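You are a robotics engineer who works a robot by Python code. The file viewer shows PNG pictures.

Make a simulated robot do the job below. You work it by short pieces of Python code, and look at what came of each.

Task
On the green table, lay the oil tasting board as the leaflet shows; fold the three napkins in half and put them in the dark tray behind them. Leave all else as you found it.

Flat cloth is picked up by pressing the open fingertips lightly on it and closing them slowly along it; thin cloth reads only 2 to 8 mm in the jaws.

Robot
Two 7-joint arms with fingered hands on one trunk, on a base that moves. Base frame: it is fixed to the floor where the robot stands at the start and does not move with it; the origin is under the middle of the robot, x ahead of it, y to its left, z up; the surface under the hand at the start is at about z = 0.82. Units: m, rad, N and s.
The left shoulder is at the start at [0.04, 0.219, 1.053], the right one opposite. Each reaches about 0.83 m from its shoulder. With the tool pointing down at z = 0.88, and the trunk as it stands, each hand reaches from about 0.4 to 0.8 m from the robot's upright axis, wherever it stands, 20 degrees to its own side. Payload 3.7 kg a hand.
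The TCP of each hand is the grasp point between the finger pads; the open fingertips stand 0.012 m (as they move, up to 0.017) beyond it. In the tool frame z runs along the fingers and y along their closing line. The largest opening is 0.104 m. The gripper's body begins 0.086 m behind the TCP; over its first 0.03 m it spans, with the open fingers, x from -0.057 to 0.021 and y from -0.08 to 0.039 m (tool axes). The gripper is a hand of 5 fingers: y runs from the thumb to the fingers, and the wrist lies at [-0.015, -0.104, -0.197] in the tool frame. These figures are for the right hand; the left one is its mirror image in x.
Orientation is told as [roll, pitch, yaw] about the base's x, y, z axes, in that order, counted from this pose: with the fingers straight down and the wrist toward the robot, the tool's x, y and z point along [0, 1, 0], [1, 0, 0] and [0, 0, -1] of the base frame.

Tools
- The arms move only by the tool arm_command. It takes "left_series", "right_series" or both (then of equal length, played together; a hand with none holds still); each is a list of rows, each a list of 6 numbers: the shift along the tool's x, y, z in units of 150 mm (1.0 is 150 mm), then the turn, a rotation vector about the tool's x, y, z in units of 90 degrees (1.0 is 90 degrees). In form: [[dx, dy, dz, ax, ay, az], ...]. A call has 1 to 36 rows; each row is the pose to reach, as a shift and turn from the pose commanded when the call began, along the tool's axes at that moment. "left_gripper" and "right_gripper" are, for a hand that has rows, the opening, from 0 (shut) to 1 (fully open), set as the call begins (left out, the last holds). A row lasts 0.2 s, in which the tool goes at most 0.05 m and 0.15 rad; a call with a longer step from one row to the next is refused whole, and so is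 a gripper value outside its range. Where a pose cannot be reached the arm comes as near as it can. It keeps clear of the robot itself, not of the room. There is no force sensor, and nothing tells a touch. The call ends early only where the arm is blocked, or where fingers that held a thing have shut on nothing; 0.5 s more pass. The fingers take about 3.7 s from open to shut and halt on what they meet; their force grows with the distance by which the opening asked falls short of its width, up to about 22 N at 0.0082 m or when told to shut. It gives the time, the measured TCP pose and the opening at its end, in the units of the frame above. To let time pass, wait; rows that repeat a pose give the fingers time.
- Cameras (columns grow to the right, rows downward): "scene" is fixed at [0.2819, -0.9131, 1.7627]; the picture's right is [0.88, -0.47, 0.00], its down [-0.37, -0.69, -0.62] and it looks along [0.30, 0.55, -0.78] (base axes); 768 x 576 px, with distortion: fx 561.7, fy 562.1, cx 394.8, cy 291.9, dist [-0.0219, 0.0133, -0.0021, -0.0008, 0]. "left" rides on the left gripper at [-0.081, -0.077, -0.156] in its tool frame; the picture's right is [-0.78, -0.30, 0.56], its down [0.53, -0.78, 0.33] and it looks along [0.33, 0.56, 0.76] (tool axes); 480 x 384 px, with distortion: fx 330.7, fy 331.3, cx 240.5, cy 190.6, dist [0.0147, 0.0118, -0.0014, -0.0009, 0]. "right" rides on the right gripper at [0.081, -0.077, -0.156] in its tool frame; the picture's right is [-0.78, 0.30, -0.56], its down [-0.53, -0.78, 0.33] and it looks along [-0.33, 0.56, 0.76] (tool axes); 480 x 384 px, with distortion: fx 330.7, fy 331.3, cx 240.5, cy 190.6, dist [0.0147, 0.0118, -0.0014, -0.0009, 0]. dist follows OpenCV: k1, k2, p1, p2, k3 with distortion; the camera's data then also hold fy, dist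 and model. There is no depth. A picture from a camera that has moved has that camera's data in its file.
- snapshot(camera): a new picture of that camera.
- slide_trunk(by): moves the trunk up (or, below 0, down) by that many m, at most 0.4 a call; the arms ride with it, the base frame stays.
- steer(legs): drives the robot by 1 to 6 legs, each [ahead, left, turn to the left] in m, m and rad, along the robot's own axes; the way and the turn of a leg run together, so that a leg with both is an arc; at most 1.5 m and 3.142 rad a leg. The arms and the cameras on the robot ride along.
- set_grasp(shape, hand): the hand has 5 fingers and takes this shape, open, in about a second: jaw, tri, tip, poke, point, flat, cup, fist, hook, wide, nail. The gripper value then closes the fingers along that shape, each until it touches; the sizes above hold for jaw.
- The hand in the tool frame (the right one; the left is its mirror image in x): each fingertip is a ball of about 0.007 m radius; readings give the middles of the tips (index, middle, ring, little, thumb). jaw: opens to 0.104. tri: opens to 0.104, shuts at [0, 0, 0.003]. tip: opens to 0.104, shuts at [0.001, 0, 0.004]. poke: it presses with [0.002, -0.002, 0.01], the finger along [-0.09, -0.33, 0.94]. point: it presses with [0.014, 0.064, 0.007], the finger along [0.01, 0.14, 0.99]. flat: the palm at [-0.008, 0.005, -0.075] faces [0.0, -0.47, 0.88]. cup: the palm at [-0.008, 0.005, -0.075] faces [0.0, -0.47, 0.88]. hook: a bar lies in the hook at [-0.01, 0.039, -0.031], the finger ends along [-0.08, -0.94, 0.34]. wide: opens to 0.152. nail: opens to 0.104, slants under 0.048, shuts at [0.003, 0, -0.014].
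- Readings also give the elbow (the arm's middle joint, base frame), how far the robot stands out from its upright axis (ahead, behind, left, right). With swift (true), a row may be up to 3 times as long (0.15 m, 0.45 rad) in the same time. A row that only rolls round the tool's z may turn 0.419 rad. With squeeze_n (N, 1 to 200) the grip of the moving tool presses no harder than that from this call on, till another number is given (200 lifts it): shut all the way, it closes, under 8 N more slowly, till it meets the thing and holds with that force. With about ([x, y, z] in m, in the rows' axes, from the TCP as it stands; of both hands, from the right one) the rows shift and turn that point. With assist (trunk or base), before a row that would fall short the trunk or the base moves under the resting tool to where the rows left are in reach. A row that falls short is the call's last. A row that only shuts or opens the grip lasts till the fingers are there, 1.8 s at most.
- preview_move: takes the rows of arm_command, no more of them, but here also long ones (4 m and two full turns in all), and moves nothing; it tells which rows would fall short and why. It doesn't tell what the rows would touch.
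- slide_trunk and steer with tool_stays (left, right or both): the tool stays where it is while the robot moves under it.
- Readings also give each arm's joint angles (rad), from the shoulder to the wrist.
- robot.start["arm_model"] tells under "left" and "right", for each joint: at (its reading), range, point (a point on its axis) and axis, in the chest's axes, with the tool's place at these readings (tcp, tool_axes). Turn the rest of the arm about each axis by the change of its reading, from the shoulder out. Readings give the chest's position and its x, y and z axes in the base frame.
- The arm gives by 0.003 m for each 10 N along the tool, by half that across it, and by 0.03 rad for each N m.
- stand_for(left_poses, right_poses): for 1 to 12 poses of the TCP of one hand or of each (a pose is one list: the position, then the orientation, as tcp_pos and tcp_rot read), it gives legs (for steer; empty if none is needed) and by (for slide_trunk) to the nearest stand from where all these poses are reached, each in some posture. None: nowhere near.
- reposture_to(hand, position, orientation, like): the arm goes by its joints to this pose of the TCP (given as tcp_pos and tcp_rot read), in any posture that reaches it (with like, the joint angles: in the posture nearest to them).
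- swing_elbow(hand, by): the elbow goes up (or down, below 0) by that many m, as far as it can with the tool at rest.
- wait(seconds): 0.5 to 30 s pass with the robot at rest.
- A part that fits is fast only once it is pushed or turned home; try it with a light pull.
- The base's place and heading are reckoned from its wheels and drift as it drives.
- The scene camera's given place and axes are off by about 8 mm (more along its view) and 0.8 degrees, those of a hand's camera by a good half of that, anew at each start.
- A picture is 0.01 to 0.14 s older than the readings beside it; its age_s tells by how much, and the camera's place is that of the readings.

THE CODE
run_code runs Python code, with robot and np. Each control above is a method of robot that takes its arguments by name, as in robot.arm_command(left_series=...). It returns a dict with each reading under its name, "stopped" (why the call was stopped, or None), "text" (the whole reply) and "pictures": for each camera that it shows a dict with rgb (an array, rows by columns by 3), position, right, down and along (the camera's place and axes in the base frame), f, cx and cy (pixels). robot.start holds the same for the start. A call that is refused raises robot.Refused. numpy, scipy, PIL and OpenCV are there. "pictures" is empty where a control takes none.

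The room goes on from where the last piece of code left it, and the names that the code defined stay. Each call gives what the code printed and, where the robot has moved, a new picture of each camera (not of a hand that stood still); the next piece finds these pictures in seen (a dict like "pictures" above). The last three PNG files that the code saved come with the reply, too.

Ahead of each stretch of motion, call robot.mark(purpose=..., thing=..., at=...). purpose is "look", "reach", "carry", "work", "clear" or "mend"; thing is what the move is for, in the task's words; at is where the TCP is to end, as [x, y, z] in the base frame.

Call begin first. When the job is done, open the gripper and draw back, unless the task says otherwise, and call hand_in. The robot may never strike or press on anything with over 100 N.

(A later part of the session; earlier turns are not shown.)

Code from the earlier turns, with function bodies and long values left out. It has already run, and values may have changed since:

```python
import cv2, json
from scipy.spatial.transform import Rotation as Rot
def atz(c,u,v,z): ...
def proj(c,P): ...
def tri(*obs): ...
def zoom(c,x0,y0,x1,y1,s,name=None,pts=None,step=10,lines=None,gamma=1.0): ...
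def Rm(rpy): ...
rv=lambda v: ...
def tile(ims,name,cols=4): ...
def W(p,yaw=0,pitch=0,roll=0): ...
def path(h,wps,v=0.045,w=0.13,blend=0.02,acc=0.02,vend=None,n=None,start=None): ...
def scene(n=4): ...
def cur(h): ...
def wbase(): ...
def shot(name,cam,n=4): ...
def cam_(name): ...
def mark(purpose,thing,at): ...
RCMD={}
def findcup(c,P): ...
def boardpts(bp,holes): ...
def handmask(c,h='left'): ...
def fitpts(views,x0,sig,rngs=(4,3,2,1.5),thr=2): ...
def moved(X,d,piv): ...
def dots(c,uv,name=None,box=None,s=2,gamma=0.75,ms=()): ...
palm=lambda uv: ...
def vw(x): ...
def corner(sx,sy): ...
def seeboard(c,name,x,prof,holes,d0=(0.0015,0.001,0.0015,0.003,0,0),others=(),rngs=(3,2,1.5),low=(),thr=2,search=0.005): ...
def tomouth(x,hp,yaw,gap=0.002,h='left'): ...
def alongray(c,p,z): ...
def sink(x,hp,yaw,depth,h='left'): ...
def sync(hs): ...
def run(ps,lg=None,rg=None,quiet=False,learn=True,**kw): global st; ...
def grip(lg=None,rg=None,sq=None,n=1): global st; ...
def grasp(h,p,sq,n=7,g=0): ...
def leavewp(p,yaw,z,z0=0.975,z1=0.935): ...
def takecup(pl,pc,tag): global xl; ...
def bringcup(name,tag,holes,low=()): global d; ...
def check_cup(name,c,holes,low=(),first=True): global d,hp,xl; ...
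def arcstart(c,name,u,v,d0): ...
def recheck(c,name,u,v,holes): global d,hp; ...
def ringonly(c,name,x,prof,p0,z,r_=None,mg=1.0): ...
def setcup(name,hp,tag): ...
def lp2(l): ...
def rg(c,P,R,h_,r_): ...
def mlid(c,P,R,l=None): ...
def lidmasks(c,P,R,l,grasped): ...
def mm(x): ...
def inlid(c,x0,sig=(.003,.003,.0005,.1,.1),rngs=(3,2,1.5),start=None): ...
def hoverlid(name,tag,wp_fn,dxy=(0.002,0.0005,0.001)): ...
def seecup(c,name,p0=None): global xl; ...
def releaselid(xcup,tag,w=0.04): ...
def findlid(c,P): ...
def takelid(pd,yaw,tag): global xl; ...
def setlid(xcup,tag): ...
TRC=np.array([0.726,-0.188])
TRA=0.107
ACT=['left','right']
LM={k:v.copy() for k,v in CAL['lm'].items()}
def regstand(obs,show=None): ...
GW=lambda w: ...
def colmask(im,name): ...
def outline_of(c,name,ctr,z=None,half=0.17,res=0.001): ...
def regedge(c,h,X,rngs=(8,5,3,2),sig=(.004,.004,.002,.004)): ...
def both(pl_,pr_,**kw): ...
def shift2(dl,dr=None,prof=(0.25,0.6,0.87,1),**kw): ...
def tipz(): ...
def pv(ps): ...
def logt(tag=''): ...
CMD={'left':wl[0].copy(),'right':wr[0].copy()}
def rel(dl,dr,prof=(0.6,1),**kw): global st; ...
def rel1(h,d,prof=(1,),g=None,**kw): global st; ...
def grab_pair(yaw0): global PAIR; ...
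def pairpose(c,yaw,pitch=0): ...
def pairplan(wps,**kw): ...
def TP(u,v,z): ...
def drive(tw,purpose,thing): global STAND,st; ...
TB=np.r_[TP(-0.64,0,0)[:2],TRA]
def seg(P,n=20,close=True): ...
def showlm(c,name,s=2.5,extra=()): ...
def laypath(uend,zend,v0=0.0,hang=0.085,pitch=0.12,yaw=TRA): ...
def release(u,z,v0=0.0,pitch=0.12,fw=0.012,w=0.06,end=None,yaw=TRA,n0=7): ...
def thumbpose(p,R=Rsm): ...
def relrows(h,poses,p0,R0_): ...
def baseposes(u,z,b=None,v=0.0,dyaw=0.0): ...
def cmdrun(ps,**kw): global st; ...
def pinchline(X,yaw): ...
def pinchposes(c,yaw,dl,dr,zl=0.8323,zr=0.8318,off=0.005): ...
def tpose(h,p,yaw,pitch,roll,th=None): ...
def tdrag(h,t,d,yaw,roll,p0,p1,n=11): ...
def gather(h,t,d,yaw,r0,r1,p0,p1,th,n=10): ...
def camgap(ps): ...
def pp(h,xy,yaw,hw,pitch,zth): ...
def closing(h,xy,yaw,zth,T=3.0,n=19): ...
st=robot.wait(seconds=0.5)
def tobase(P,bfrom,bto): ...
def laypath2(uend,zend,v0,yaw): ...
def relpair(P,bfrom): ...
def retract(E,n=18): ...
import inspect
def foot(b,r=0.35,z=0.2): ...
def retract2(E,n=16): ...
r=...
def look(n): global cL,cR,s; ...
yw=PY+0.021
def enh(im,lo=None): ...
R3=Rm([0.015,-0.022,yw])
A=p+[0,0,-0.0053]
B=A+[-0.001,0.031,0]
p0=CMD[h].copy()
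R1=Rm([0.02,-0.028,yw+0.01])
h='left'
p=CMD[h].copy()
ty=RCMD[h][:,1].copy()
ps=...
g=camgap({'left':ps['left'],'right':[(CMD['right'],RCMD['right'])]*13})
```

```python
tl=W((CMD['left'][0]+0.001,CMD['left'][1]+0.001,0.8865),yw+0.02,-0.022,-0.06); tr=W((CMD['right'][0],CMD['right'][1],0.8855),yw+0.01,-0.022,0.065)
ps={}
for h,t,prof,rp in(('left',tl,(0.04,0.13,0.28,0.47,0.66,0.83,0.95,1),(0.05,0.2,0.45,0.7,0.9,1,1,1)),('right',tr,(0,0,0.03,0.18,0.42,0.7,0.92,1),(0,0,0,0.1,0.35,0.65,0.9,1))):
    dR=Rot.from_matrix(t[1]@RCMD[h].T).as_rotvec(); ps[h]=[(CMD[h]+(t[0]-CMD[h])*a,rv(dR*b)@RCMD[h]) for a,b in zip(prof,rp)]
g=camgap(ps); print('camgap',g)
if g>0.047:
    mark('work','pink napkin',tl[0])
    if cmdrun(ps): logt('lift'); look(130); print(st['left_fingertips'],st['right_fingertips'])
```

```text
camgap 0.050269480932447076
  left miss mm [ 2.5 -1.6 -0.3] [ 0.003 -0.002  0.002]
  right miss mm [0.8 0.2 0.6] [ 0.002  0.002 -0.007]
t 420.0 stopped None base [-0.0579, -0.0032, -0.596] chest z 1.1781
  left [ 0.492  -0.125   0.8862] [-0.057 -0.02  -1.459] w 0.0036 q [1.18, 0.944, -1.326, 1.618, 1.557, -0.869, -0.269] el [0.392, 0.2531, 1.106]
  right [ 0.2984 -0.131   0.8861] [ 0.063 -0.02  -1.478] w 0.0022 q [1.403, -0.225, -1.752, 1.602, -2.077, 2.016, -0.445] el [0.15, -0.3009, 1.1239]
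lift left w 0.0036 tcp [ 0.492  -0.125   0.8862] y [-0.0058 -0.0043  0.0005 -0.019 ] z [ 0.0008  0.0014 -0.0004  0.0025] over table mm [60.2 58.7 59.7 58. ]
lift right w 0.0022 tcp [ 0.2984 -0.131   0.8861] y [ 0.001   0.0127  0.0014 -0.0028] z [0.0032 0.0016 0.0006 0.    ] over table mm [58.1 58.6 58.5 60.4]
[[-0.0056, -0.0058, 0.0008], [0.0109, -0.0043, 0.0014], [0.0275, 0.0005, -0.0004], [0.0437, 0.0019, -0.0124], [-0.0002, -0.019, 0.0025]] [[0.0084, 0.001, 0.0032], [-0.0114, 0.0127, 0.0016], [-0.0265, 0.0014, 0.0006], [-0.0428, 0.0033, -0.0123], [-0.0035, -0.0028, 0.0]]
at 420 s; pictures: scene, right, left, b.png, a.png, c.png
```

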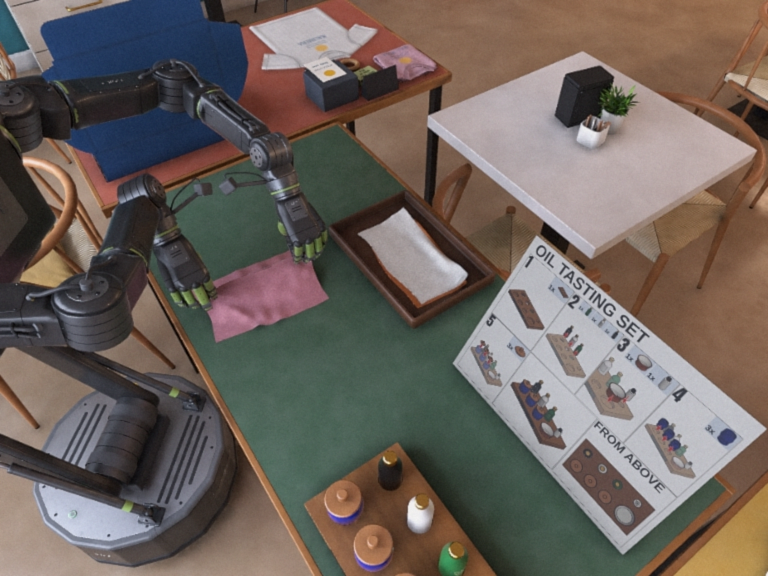

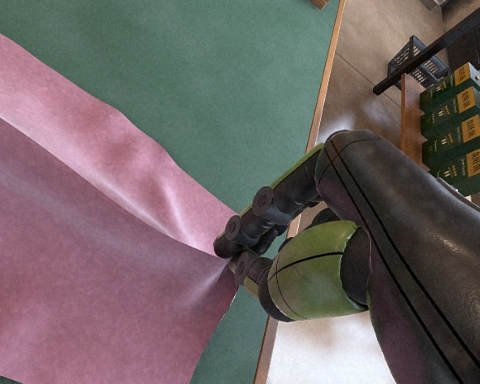

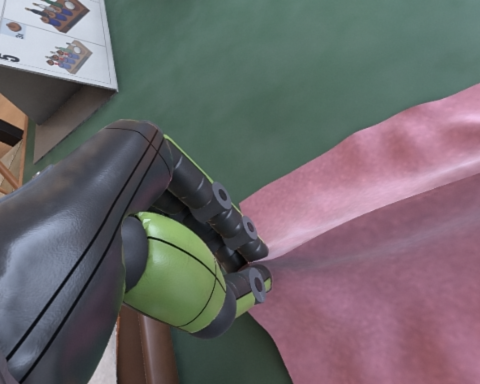

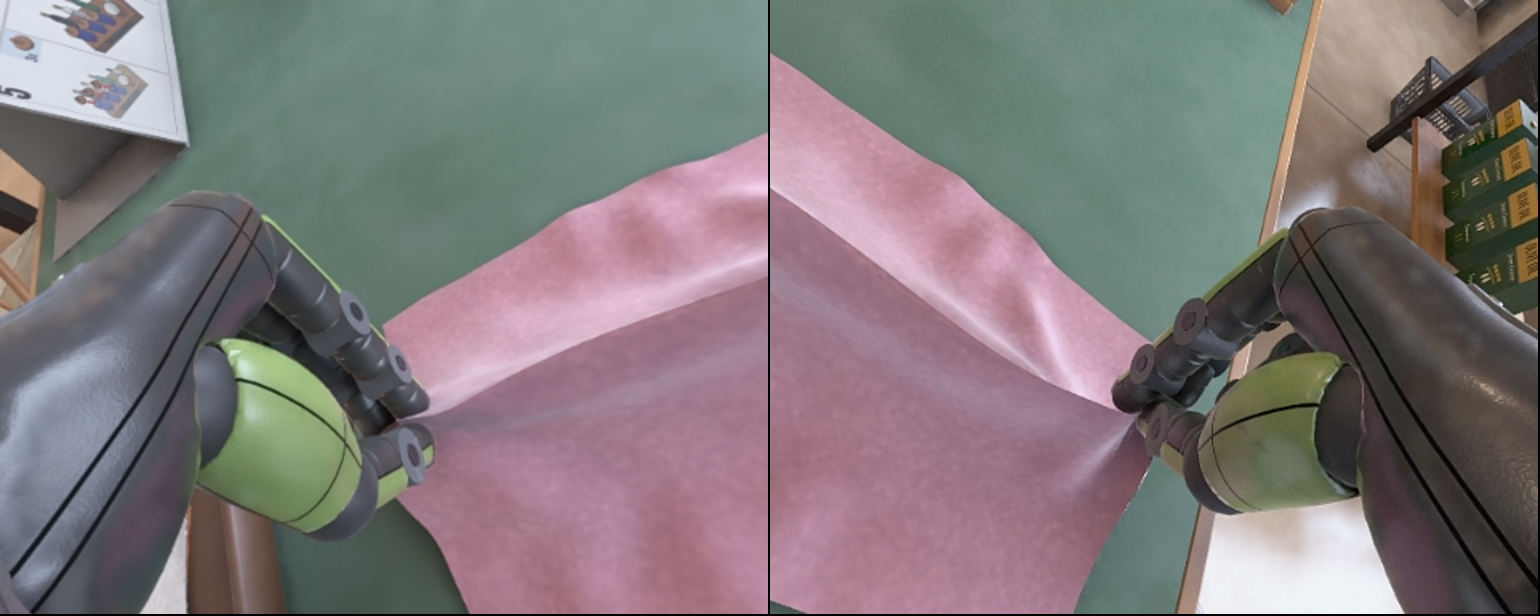

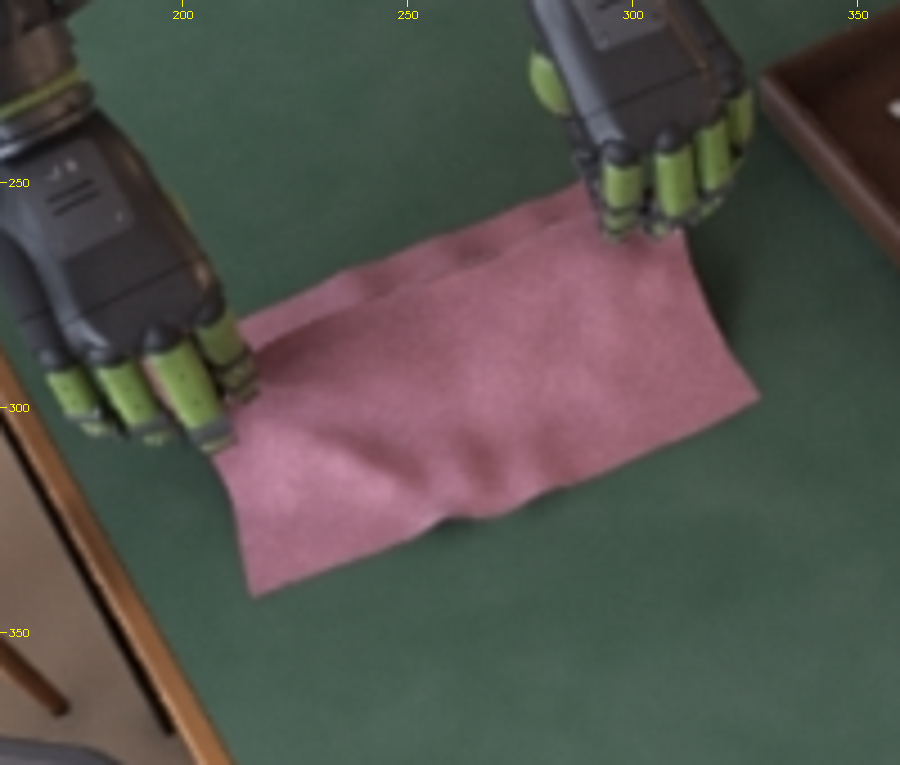

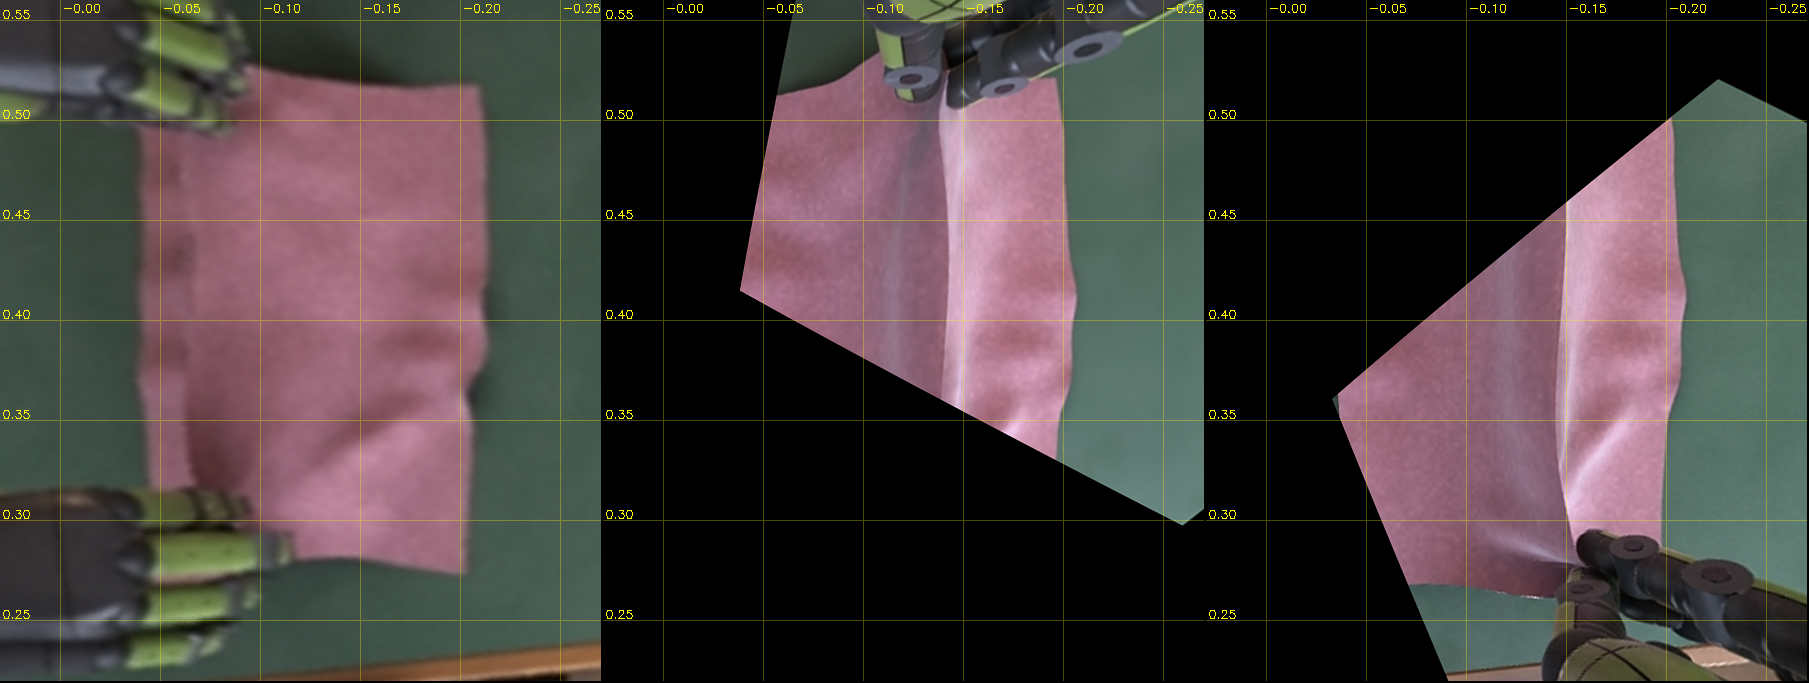

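```python
YP=-np.pi/2+0.117
c=(CMD['left']+CMD['right'])/2; Rc=rv([0,0,YP]); PAIR={h:(Rc.T@(CMD[h]-c),Rc.T@RCMD[h]) for h in ACT}
b=wbase(); cE=np.array([b[0],b[1],0])+rv([0,0,b[2]])@np.array([0.47,0.03,0.995])
wps=[(c+[-0.002,-0.008,0.035],YP+0.1,0.0),(c+[-0.015,-0.04,0.085],YP+0.36,0.0),(cE,b[2]-0.02,0.0)]
P=[pairpose(*w_) for w_ in wps]
ps={h:path(h,[p[h] for p in P],start=(CMD[h],RCMD[h]),v=0.022,w=0.075,acc=0.005,blend=0.012,n=17) for h in ACT}
# keep the pair rigid: rebuild from the centre and yaw
cs=path('left',[(w_[0],rv([0,0,w_[1]-YP])) for w_ in wps],start=(c,np.eye(3)),v=0.022,w=0.075,acc=0.005,blend=0.012)
PP=[pairpose(q,YP+Rot.from_matrix(R).as_rotvec()[2]) for q,R in cs]; ps={h:[p[h] for p in PP] for h in ACT}
print(len(cs),'camgap',camgap(ps),cE)
mark('carry','pink napkin',ps['left'][-1][0])
if cmdrun(ps):
    logt('up'); cL=shot('L131','left',6); cR=shot('R131','right',6); s=scene(8)
    tile([zoom(cL,0,0,480,384,1.6,step=0,gamma=0.8),zoom(cR,0,0,480,384,1.6,step=0,gamma=0.8)],'b.png',2)
    zoom(s,150,220,350,420,4.5,'a.png',step=50)
```

```text
16 camgap 0.05026948093244696 [ 0.3446 -0.2379  0.995 ]
  left miss mm [ 0.6 -1.4 -0.8] [ 0.     0.001 -0.001]
  right miss mm [-0.8 -0.2  0.1] [-0.002 -0.001 -0.008]
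t 424.2 stopped None base [-0.0579, -0.0032, -0.596] chest z 1.1774
  left [ 0.4069 -0.1657  0.9947] [-0.06  -0.021 -0.63 ] w 0.0036 q [1.403, 0.778, -1.332, 2.11, 0.906, -1.485, 1.283] el [0.412, 0.1949, 1.143]
  right [ 0.2821 -0.3116  0.9946] [ 0.064 -0.024 -0.647] w 0.0018 q [1.789, 0.581, -1.772, 2.119, -2.14, 1.382, -1.442] el [-0.0141, -0.4889, 1.2339]
up left w 0.0036 tcp [ 0.4069 -0.1657  0.9947] y [-0.0044 -0.0043  0.0005 -0.019 ] z [ 0.0003  0.0014 -0.0004  0.0025] over table mm [169.2 167.1 168.  166.4]
up right w 0.0018 tcp [ 0.2821 -0.3116  0.9946] y [ 0.001   0.0127  0.0014 -0.0009] z [ 0.0032  0.0016  0.0006 -0.0003] over table mm [166.6 167.2 167.  169.3]
at 424 s; pictures: scene, right, left, b.png, a.png
```

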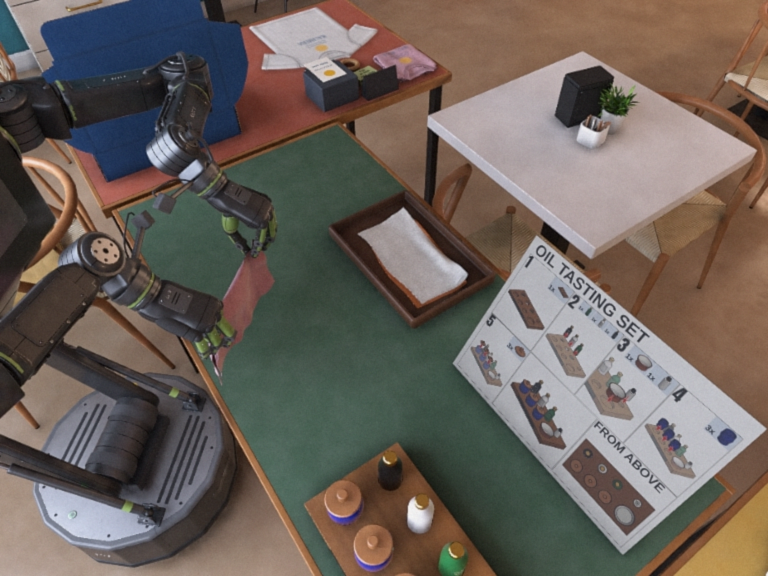

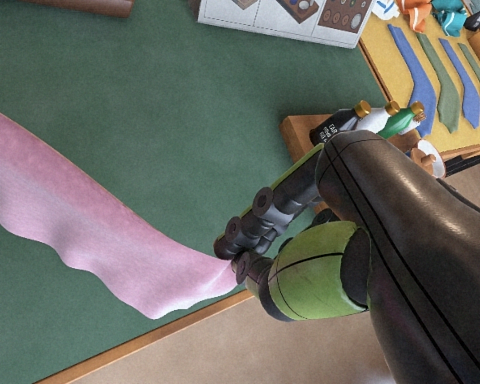

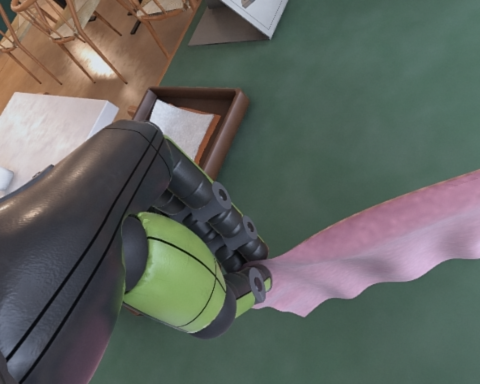

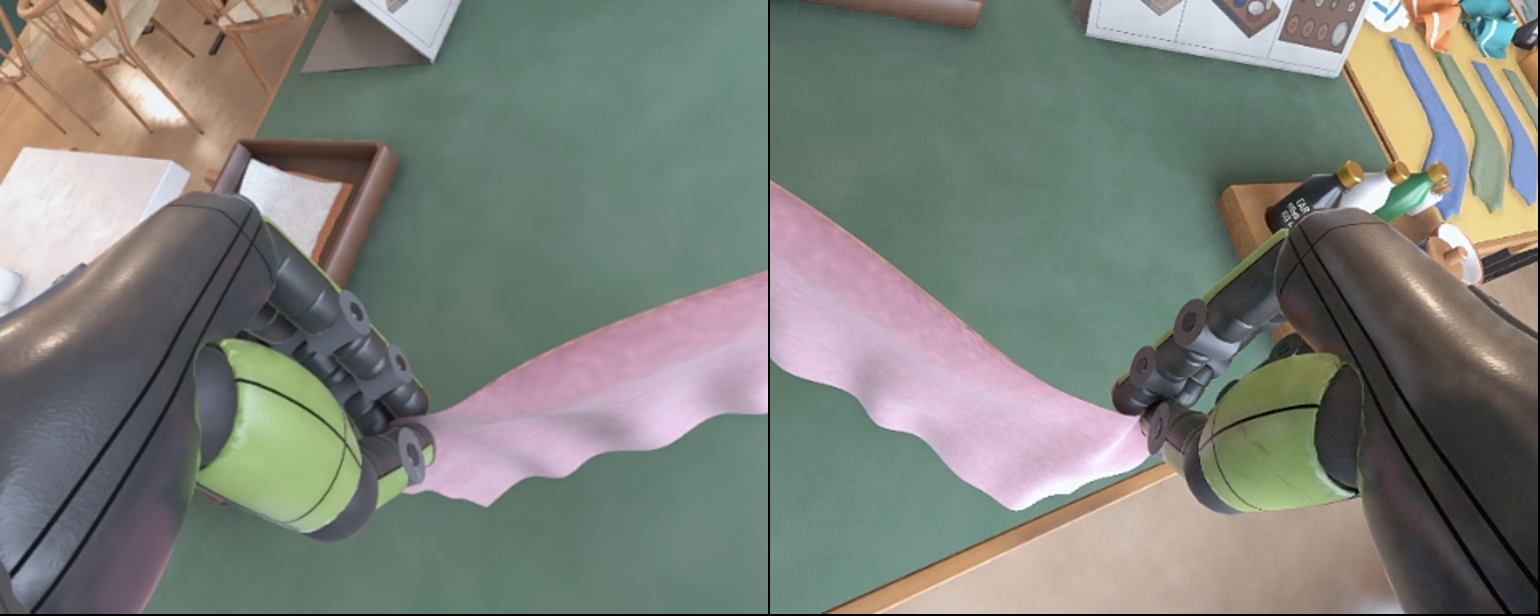

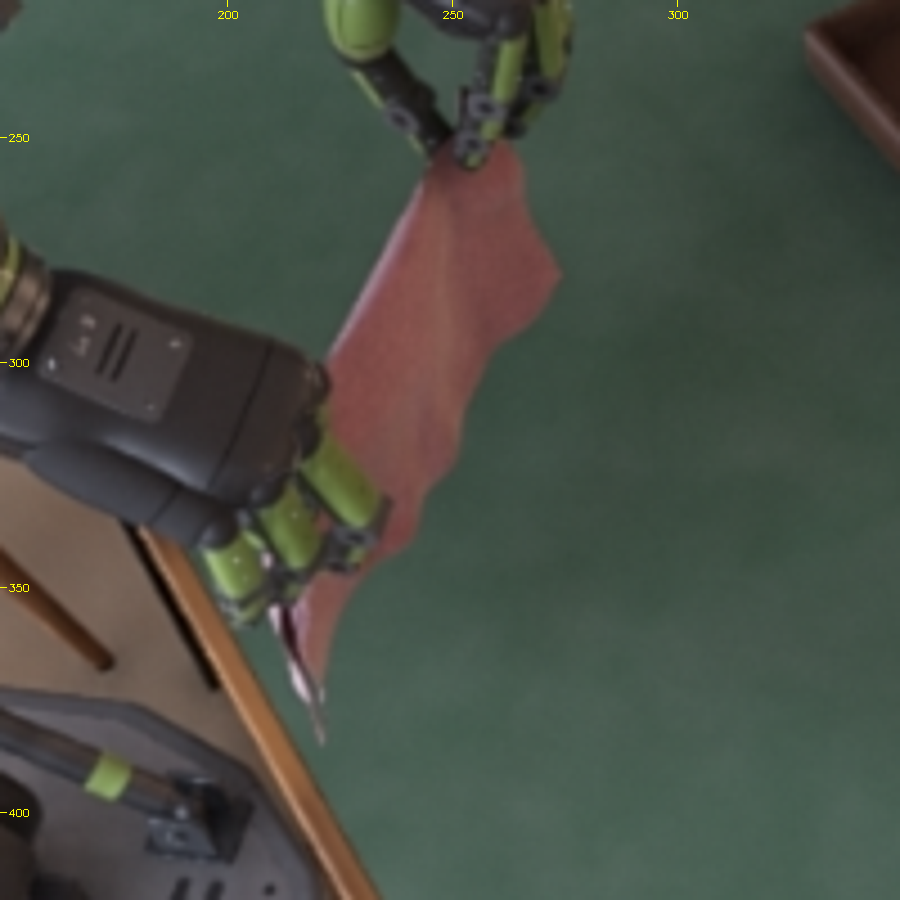

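```python
pl=cur('left')[0]+cur('left')[1]@[0.001,-0.012,0.002]; pr=cur('right')[0]+cur('right')[1]@[-0.007,0.005,0]
vv=(pl-pr); print(np.linalg.norm(vv)); vv[2]=0; vv/=np.linalg.norm(vv); uu=np.cross(vv,[0,0,1]); c0=(pl+pr)/2
def front(c,off=0,res=0.0004,d=np.zeros(3)):
    vs=np.arange(0.15,-0.15,-res); zs=np.arange(0.02,-0.18,-res); Z,V=np.meshgrid(zs,vs,indexing='ij')
    X=c0+d+uu*off+V.reshape(-1,1)*vv+Z.reshape(-1,1)*np.array([0,0,1]); uv=proj(c,X).astype(np.float32)
    im=np.ascontiguousarray(cv2.remap(c['rgb'],uv[:,0].reshape(Z.shape),uv[:,1].reshape(Z.shape),cv2.INTER_CUBIC)); ov=im.copy()
    for z in np.arange(0,-0.18,-0.02): r=int((0.02-z)/res); cv2.line(ov,(0,r),(im.shape[1],r),(255,255,0),1); cv2.putText(im,'%.2f'%z,(2,r-2),0,0.4,(255,255,0),1)
    for v in np.arange(-0.14,0.15,0.02): q=int((0.15-v)/res); cv2.line(ov,(q,0),(q,im.shape[0]),(255,255,0),1); cv2.putText(im,'%.2f'%v,(q+2,12),0,0.35,(255,255,0),1)
    return cv2.addWeighted(im,0.75,ov,0.25,0)
tile([front(s,0,d=np.array([-0.002,-0.006,0])),front(cL),front(cR)],'a.png',2)
zoom(s,200,340,245,395,16,'b.png',step=10,gamma=0.7)
uL=(487/1.6,506/1.6); 
print('thumb-half left corner',[atz(cL,*uL,z).round(3) for z in(0.86,0.87,0.88)])
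uR=((1017-770)/1.6,510/1.6)
print('thumb-half right corner',tri([(cR,*uR),(s,221,385)]) if True else '')
print(pl,pr,uu)
```

```text
0.19943123840432989
thumb-half left corner [array([ 0.408, -0.134,  0.86 ]), array([ 0.404, -0.136,  0.87 ]), array([ 0.401, -0.137,  0.88 ])]
Traceback (most recent call last):
  File "code189", line 15, in <module>
    print('thumb-half right corner',tri([(cR,*uR),(s,221,385)]) if True else '')
                                    ~~~^^^^^^^^^^^^^^^^^^^^^^^^
  File "code2", line 22, in tri
    rs=[ray(c,u,v) for c,u,v in obs]
                       ^^^^^
ValueError: not enough values to unpack (expected 3, got 2)
at 424 s; pictures: a.png, b.png
```

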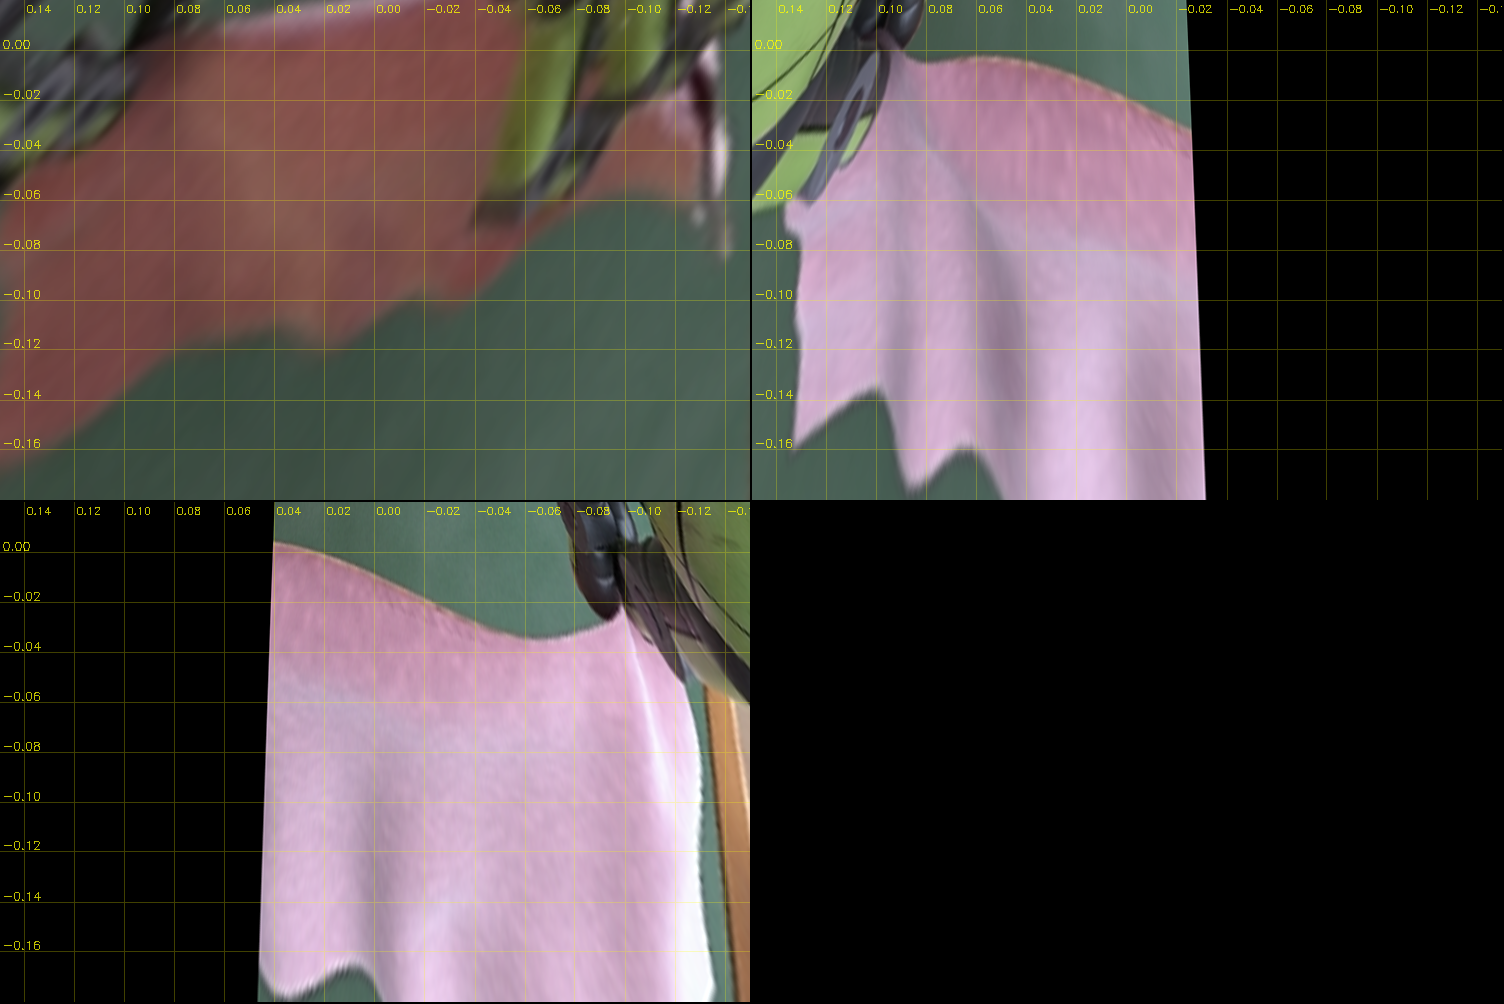

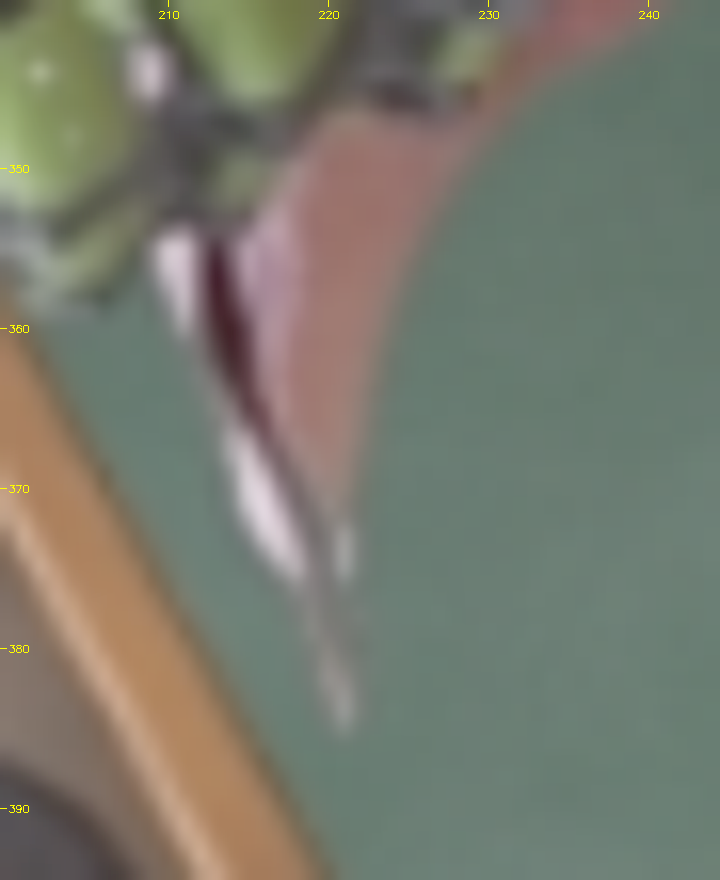

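```python
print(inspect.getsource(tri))
def loc(p): d=np.array(p)-c0; return np.round([d@uu,d@vv,d[2]],3)
r=tri([(cR,*uR),(s,221,385)]); print('thumb half R corner',r,loc(r[0] if isinstance(r,tuple) else r))
for z in(0.855,0.865,0.875,0.885,0.895):
    print(z,'thumb R (cam)',loc(atz(cR,*uR,z)),'thumb R (scene)',loc(atz(s,221,385,z)+[0.002,0.004,0]),'finger R (scene)',loc(atz(s,221,376,z)+[0.002,0.004,0]),'| thumb L (cam)',loc(atz(cL,*uL,z)),'finger L (scene)',loc(atz(s,274.5,280.5,z)+[0.002,0.008,0]))
print(loc(pl),loc(pr),c0)
```

```text
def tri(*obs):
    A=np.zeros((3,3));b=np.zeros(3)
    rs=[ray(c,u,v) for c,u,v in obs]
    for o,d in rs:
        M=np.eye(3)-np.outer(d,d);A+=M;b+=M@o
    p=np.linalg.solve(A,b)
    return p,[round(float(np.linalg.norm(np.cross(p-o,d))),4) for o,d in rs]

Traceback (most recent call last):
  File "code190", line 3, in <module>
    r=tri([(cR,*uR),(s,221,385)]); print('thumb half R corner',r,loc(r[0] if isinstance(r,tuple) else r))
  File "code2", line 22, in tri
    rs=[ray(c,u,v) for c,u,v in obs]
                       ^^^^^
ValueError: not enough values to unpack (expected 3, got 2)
at 424 s; pictures: none, as the robot has not moved
```

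```python
r=tri((cR,*uR),(s,221,385)); print('thumb half R corner',r,loc(r[0]))
for z in(0.855,0.865,0.875,0.885,0.895):
    print(z,'thumb R (cam)',loc(atz(cR,*uR,z)),'thumb R (scene)',loc(atz(s,221,385,z)+[0.002,0.004,0]),'finger R (scene)',loc(atz(s,221,376,z)+[0.002,0.004,0]),'| thumb L (cam)',loc(atz(cL,*uL,z)),'finger L (scene)',loc(atz(s,274.5,280.5,z)+[0.002,0.008,0]))
print(loc(pl),loc(pr),c0)
```

```text
thumb half R corner (array([ 0.2564, -0.3102,  0.8352]), [0.0038, 0.0038]) [-0.027 -0.106 -0.158]
0.855 thumb R (cam) [-0.027 -0.099 -0.138] thumb R (scene) [-0.022 -0.114 -0.138] finger R (scene) [-0.028 -0.096 -0.138] | thumb L (cam) [-0.004  0.126 -0.138] finger L (scene) [ 0.011  0.141 -0.138]
0.865 thumb R (cam) [-0.029 -0.096 -0.128] thumb R (scene) [-0.018 -0.119 -0.128] finger R (scene) [-0.024 -0.101 -0.128] | thumb L (cam) [-0.006  0.123 -0.128] finger L (scene) [ 0.015  0.134 -0.128]
0.875 thumb R (cam) [-0.031 -0.093 -0.118] thumb R (scene) [-0.014 -0.125 -0.118] finger R (scene) [-0.02  -0.107 -0.118] | thumb L (cam) [-0.009  0.12  -0.118] finger L (scene) [ 0.019  0.126 -0.118]
0.885 thumb R (cam) [-0.033 -0.091 -0.108] thumb R (scene) [-0.01  -0.13  -0.108] finger R (scene) [-0.015 -0.112 -0.108] | thumb L (cam) [-0.011  0.117 -0.108] finger L (scene) [ 0.023  0.118 -0.108]
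0.895 thumb R (cam) [-0.035 -0.088 -0.098] thumb R (scene) [-0.006 -0.135 -0.098] finger R (scene) [-0.011 -0.117 -0.098] | thumb L (cam) [-0.013  0.114 -0.098] finger L (scene) [ 0.026  0.11  -0.098]
[ 0.     0.1   -0.001] [ 0.    -0.1    0.001] [ 0.3398 -0.2391  0.9933]
at 424 s; pictures: none, as the robot has not moved
```

```python
b_old=wbase().copy(); PCm={h:(CMD[h].copy(),RCMD[h]) for h in ACT}; BPREV=b_old
drive(TB,'carry','pink napkin')
PCrel=tobase(PCm,b_old,np.zeros(3))
logt('drove'); cL=shot('L132','left',6); cR=shot('R132','right',6); s=scene(8)
tile([showlm(cL,None,2),showlm(cR,None,2)],'b.png',2)
zoom(s,230,130,480,340,3.8,'a.png',step=50)
print(LM)
```

```text
leg [ 0.213 -0.22   0.709]
t 427.0 stopped None base [0.0921, -0.2692, 0.099] chest z 1.1773
  left [ 0.5561 -0.0942  0.9947] [-0.059 -0.02   0.067] w 0.0036 q [1.403, 0.778, -1.332, 2.108, 0.906, -1.484, 1.281] el [0.3239, 0.1841, 1.1432]
  right [ 0.5539 -0.2853  0.9945] [ 0.065 -0.023  0.05 ] w 0.0018 q [1.789, 0.581, -1.772, 2.119, -2.14, 1.381, -1.443] el [0.438, -0.614, 1.234]
world base [ 0.0902 -0.2625  0.0932]
drove left w 0.0036 tcp [ 0.5561 -0.0942  0.9947] y [-0.0044 -0.0043  0.0005 -0.0182] z [ 0.0003  0.0014 -0.0004  0.0011] over table mm [169.3 167.2 168.1 167.9]
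drove right w 0.0018 tcp [ 0.5539 -0.2853  0.9945] y [ 0.0003  0.0127  0.0014 -0.0014] z [ 0.0026  0.0016  0.0006 -0.0003] over table mm [167.1 167.1 166.8 169.1]
{'boardFL': array([ 0.4828, -0.5684,  0.8446]), 'bowl': array([0.6365, 0.0823, 0.8584]), 'cupA': array([0.6806, 0.2003, 0.8801]), 'gcap': array([ 0.5689, -0.2433,  0.9219]), 'lfBL': array([ 0.6598, -0.4706,  0.8215]), 'lfTL': array([ 0.8102, -0.4543,  1.0849]), 'lid1': array([0.7893, 0.0446, 0.8492]), 'orFL': array([ 0.5067, -0.2645,  0.8197]), 'pinkFR': array([ 0.4997, -0.2349,  0.8192]), 'red': array([1.2248, 0.4182, 0.8181]), 'trFL': array([ 0.809 , -0.021 ,  0.8495]), 'trFR': array([ 0.8448, -0.3323,  0.8463]), 'wtL': array([1.1002, 0.3459, 0.7498]), 'wtLb': array([1.1   , 0.348 , 0.7106]), 'wtN': array([ 1.1782, -0.3258,  0.7422]), 'wtNb': array([ 1.179 , -0.3271,  0.7035]), 'boardFR': array([ 0.5209, -0.9292,  0.8448]), 'green_b': array([ 0.5683, -0.2435,  0.8182]), 'green_t': array([ 0.5683, -0.2434,  0.9229]), 'h_black': array([ 0.4417, -0.6186,  0.8447]), 'h_bowl': array([ 0.3908, -0.8858,  0.8446]), 'h_c1': array([ 0.3563, -0.6276,  0.8446]), 'h_c2': array([ 0.3646, -0.7081,  0.8446]), 'h_c3': array([ 0.3728, -0.7885,  0.8446]), 'h_green': array([ 0.4587, -0.7798,  0.8448]), 'h_holder': array([ 0.4761, -0.8771,  0.8444]), 'h_white': array([ 0.4502, -0.6992,  0.8445]), 'lfBR': array([ 0.7059, -0.8943,  0.8193]), 'lid3': array([ 0.5522, -0.5983,  0.8483]), 'white_b': array([0.7599, 0.2297, 0.8184]), 'white_t': array([0.7604, 0.2302, 0.923 ]), 'orFR': array([ 0.5283, -0.5163,  0.8194]), 'orNR': array([ 0.2755, -0.5362,  0.8194]), 'cap_black': array([ 0.4417, -0.6186,  0.9374]), 'cap_white': array([ 0.4502, -0.6992,  0.9374]), 'cap_green': array([ 0.4587, -0.7798,  0.9374])}
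at 429 s; pictures: scene, right, left, b.png, a.png
```

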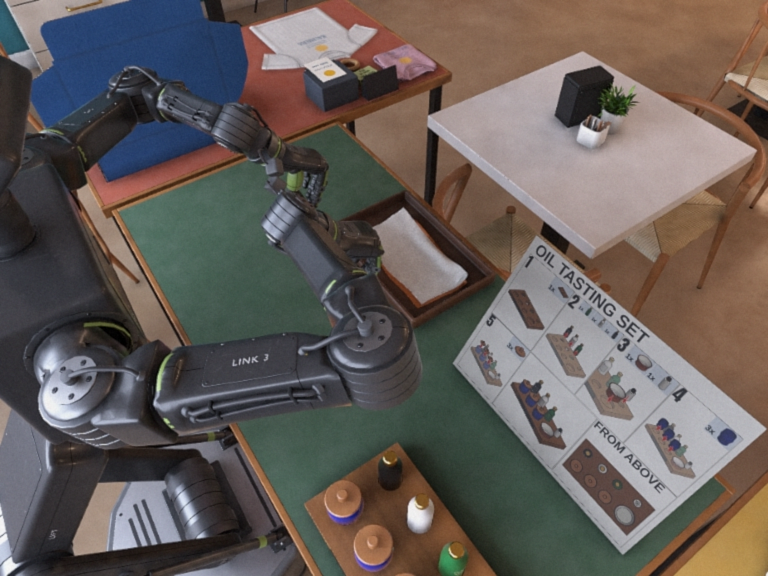

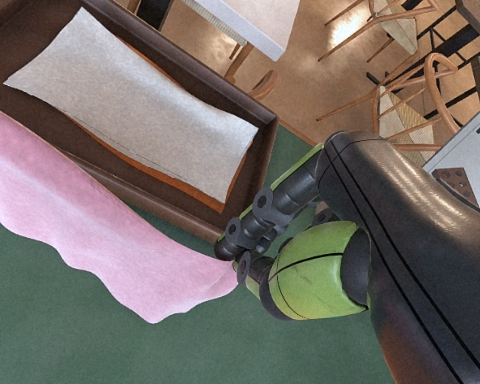

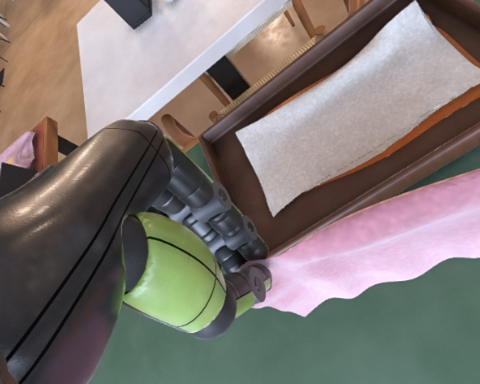

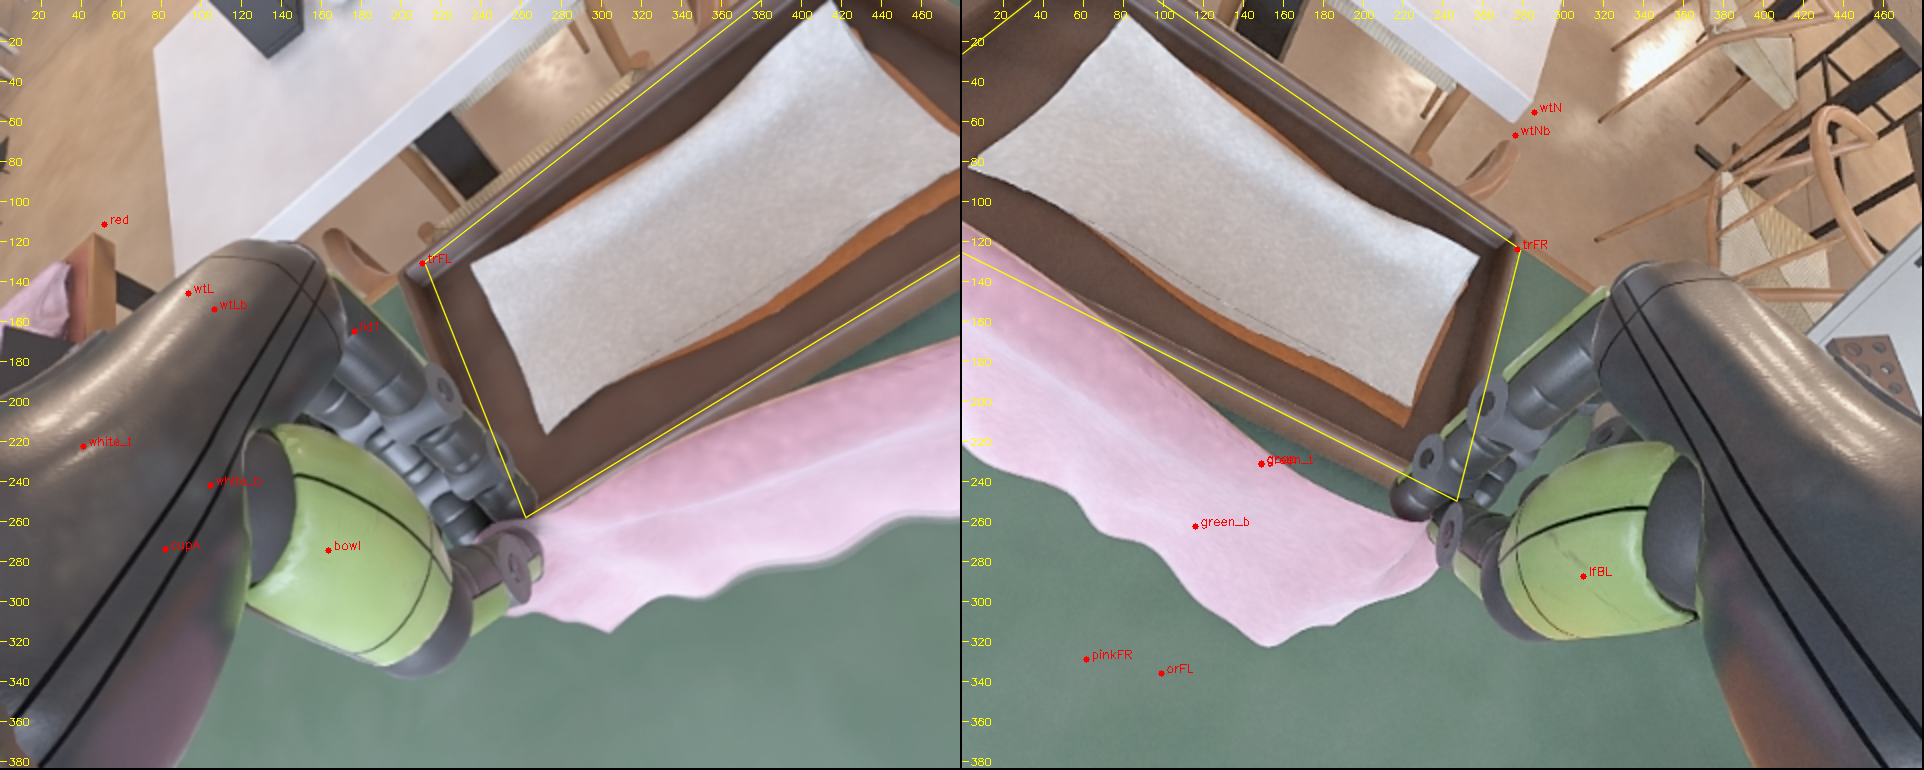

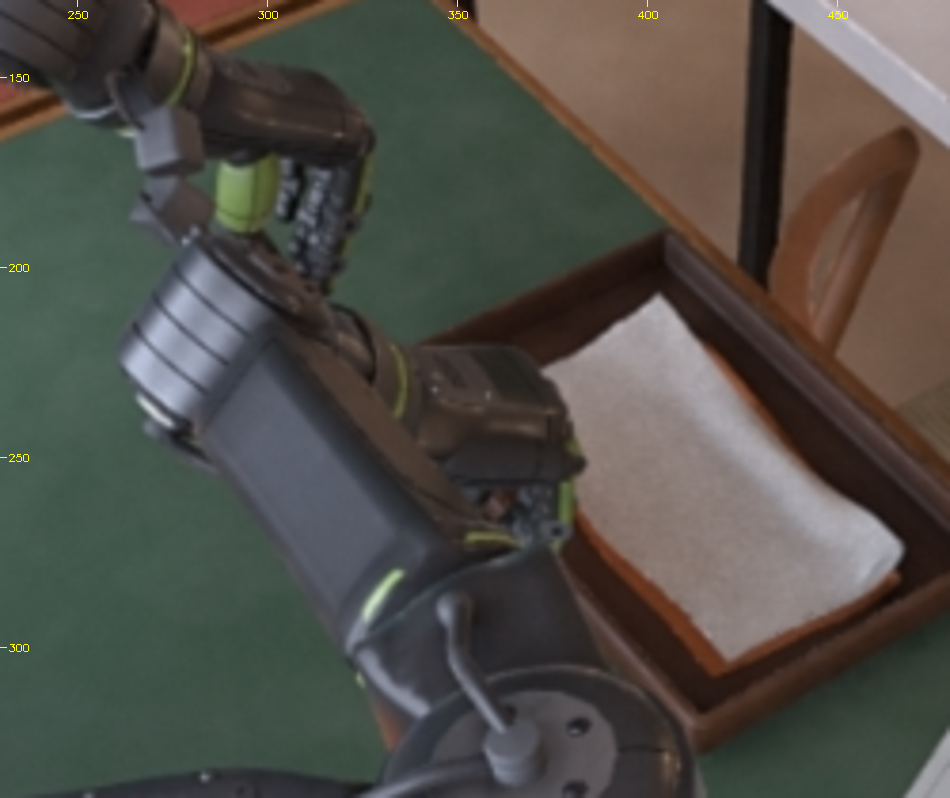

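```python
cL=shot('L133','left',8); cR=shot('R133','right',8)
def zz(c,u,v): return zoom(c,u-20,v-20,u+20,v+20,10,step=10,gamma=0.7)
tile([zz(cL,48,118),zz(cL,203,135),zz(cR,280,52),zz(cR,273,118)],'a.png',4)
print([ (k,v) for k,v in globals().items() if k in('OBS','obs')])
```

```text
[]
at 429 s; pictures: a.png
```

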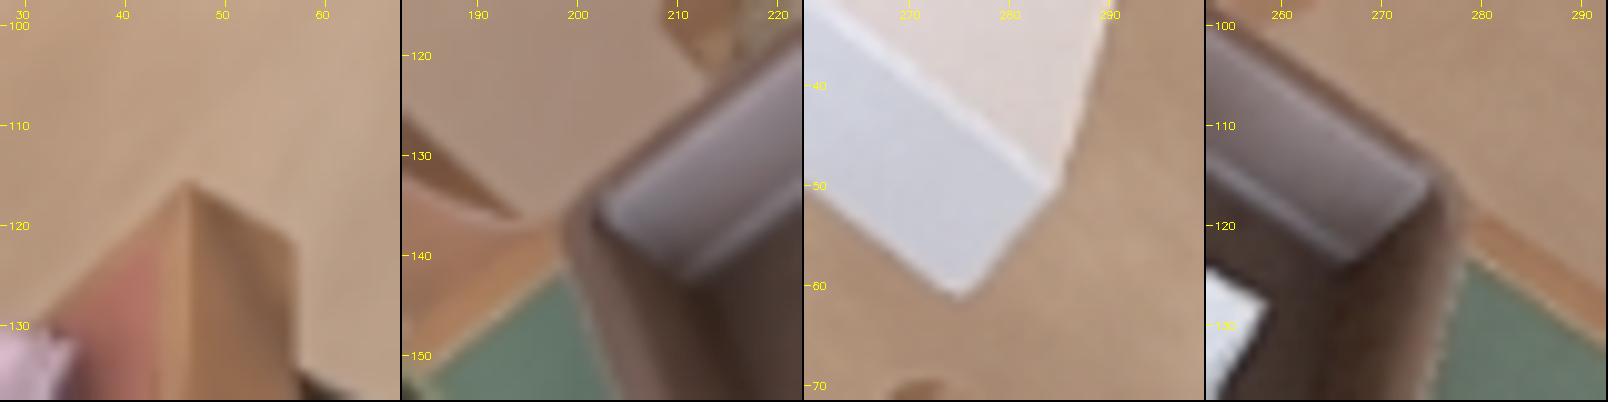

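```python
regstand([('L133','red',46.3,115.7,0.7),('L133','trFL',201.3,135.6,1.0),('R133','wtN',284.8,50.2,0.7),('R133','wtNb',275.2,61.3,0.7),('R133','trFR',275.3,116.3,1.0)])
cL=cam_('L133'); cR=cam_('R133'); sync(ACT)
PCm=tobase(PCrel,np.zeros(3),wbase())
for h in ACT: CMD[h],RCMD[h]=PCm[h][0].copy(),PCm[h][1]; print(h,CMD[h].round(4),'miss',((cur(h)[0]-CMD[h])*1000).round(1),Rot.from_matrix(cur(h)[1]@RCMD[h].T).as_rotvec().round(3))
def tuv(p): d=rv([0,0,-TRA])@(np.r_[np.array(p)[:2]-np.array(TRC)[:2],p[2]]); return d.round(4)
for nm,l,r,sc in(('white FL',(235.5,131.5),(80,8),(403,207)),('white FR',(416,0.5),(258.5,128),(467,272)),('white NL',(273.5,216.5),(3,83),(357,233)),('white NR',None,(223.5,203),(421,303))):
    o=[(cR,*r),(s,*sc)]+([(cL,*l)] if l else []); p,e=tri(*o); print(nm,tuv(p),e)
print('pair centre',tuv((CMD['left']+CMD['right'])/2))
tile([showlm(cL,None,2),showlm(cR,None,2)],'b.png',2)
```

```text
stand [-0.0073 -0.0013 -0.0116] base [ 0.0848 -0.2705  0.0874] [('L133', array([ 0.0007, -0.0016, -0.0003])), ('R133', array([-0.0008,  0.0016, -0.0015]))]
[('red', array([ 0.3, -0.1])), ('trFL', array([ 0.4, -0.6])), ('wtN', array([-0.4, -0.4])), ('wtNb', array([-0.4,  0.4])), ('trFR', array([-0.3,  0.2]))]
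left [ 0.5512 -0.1035  0.9955] miss [ 0.1 -1.  -0.8] [0.001 0.001 0.002]
right [ 0.5495 -0.2956  0.9945] miss [-0.9 -0.4  0. ] [ 0.001 -0.001 -0.006]
white FL [0.0618 0.1112 0.8514] [0.0013, 0.0002, 0.0011]
white FR [ 0.0525 -0.1329  0.8558] [0.0009, 0.0012, 0.002]
white NL [-0.0612  0.1206  0.8294] [0.0013, 0.0003, 0.0011]
white NR [-0.0618 -0.1272  0.8306] [0.0007, 0.0007]
pair centre [-0.1759  0.0072  0.995 ]
at 429 s; pictures: b.png
```

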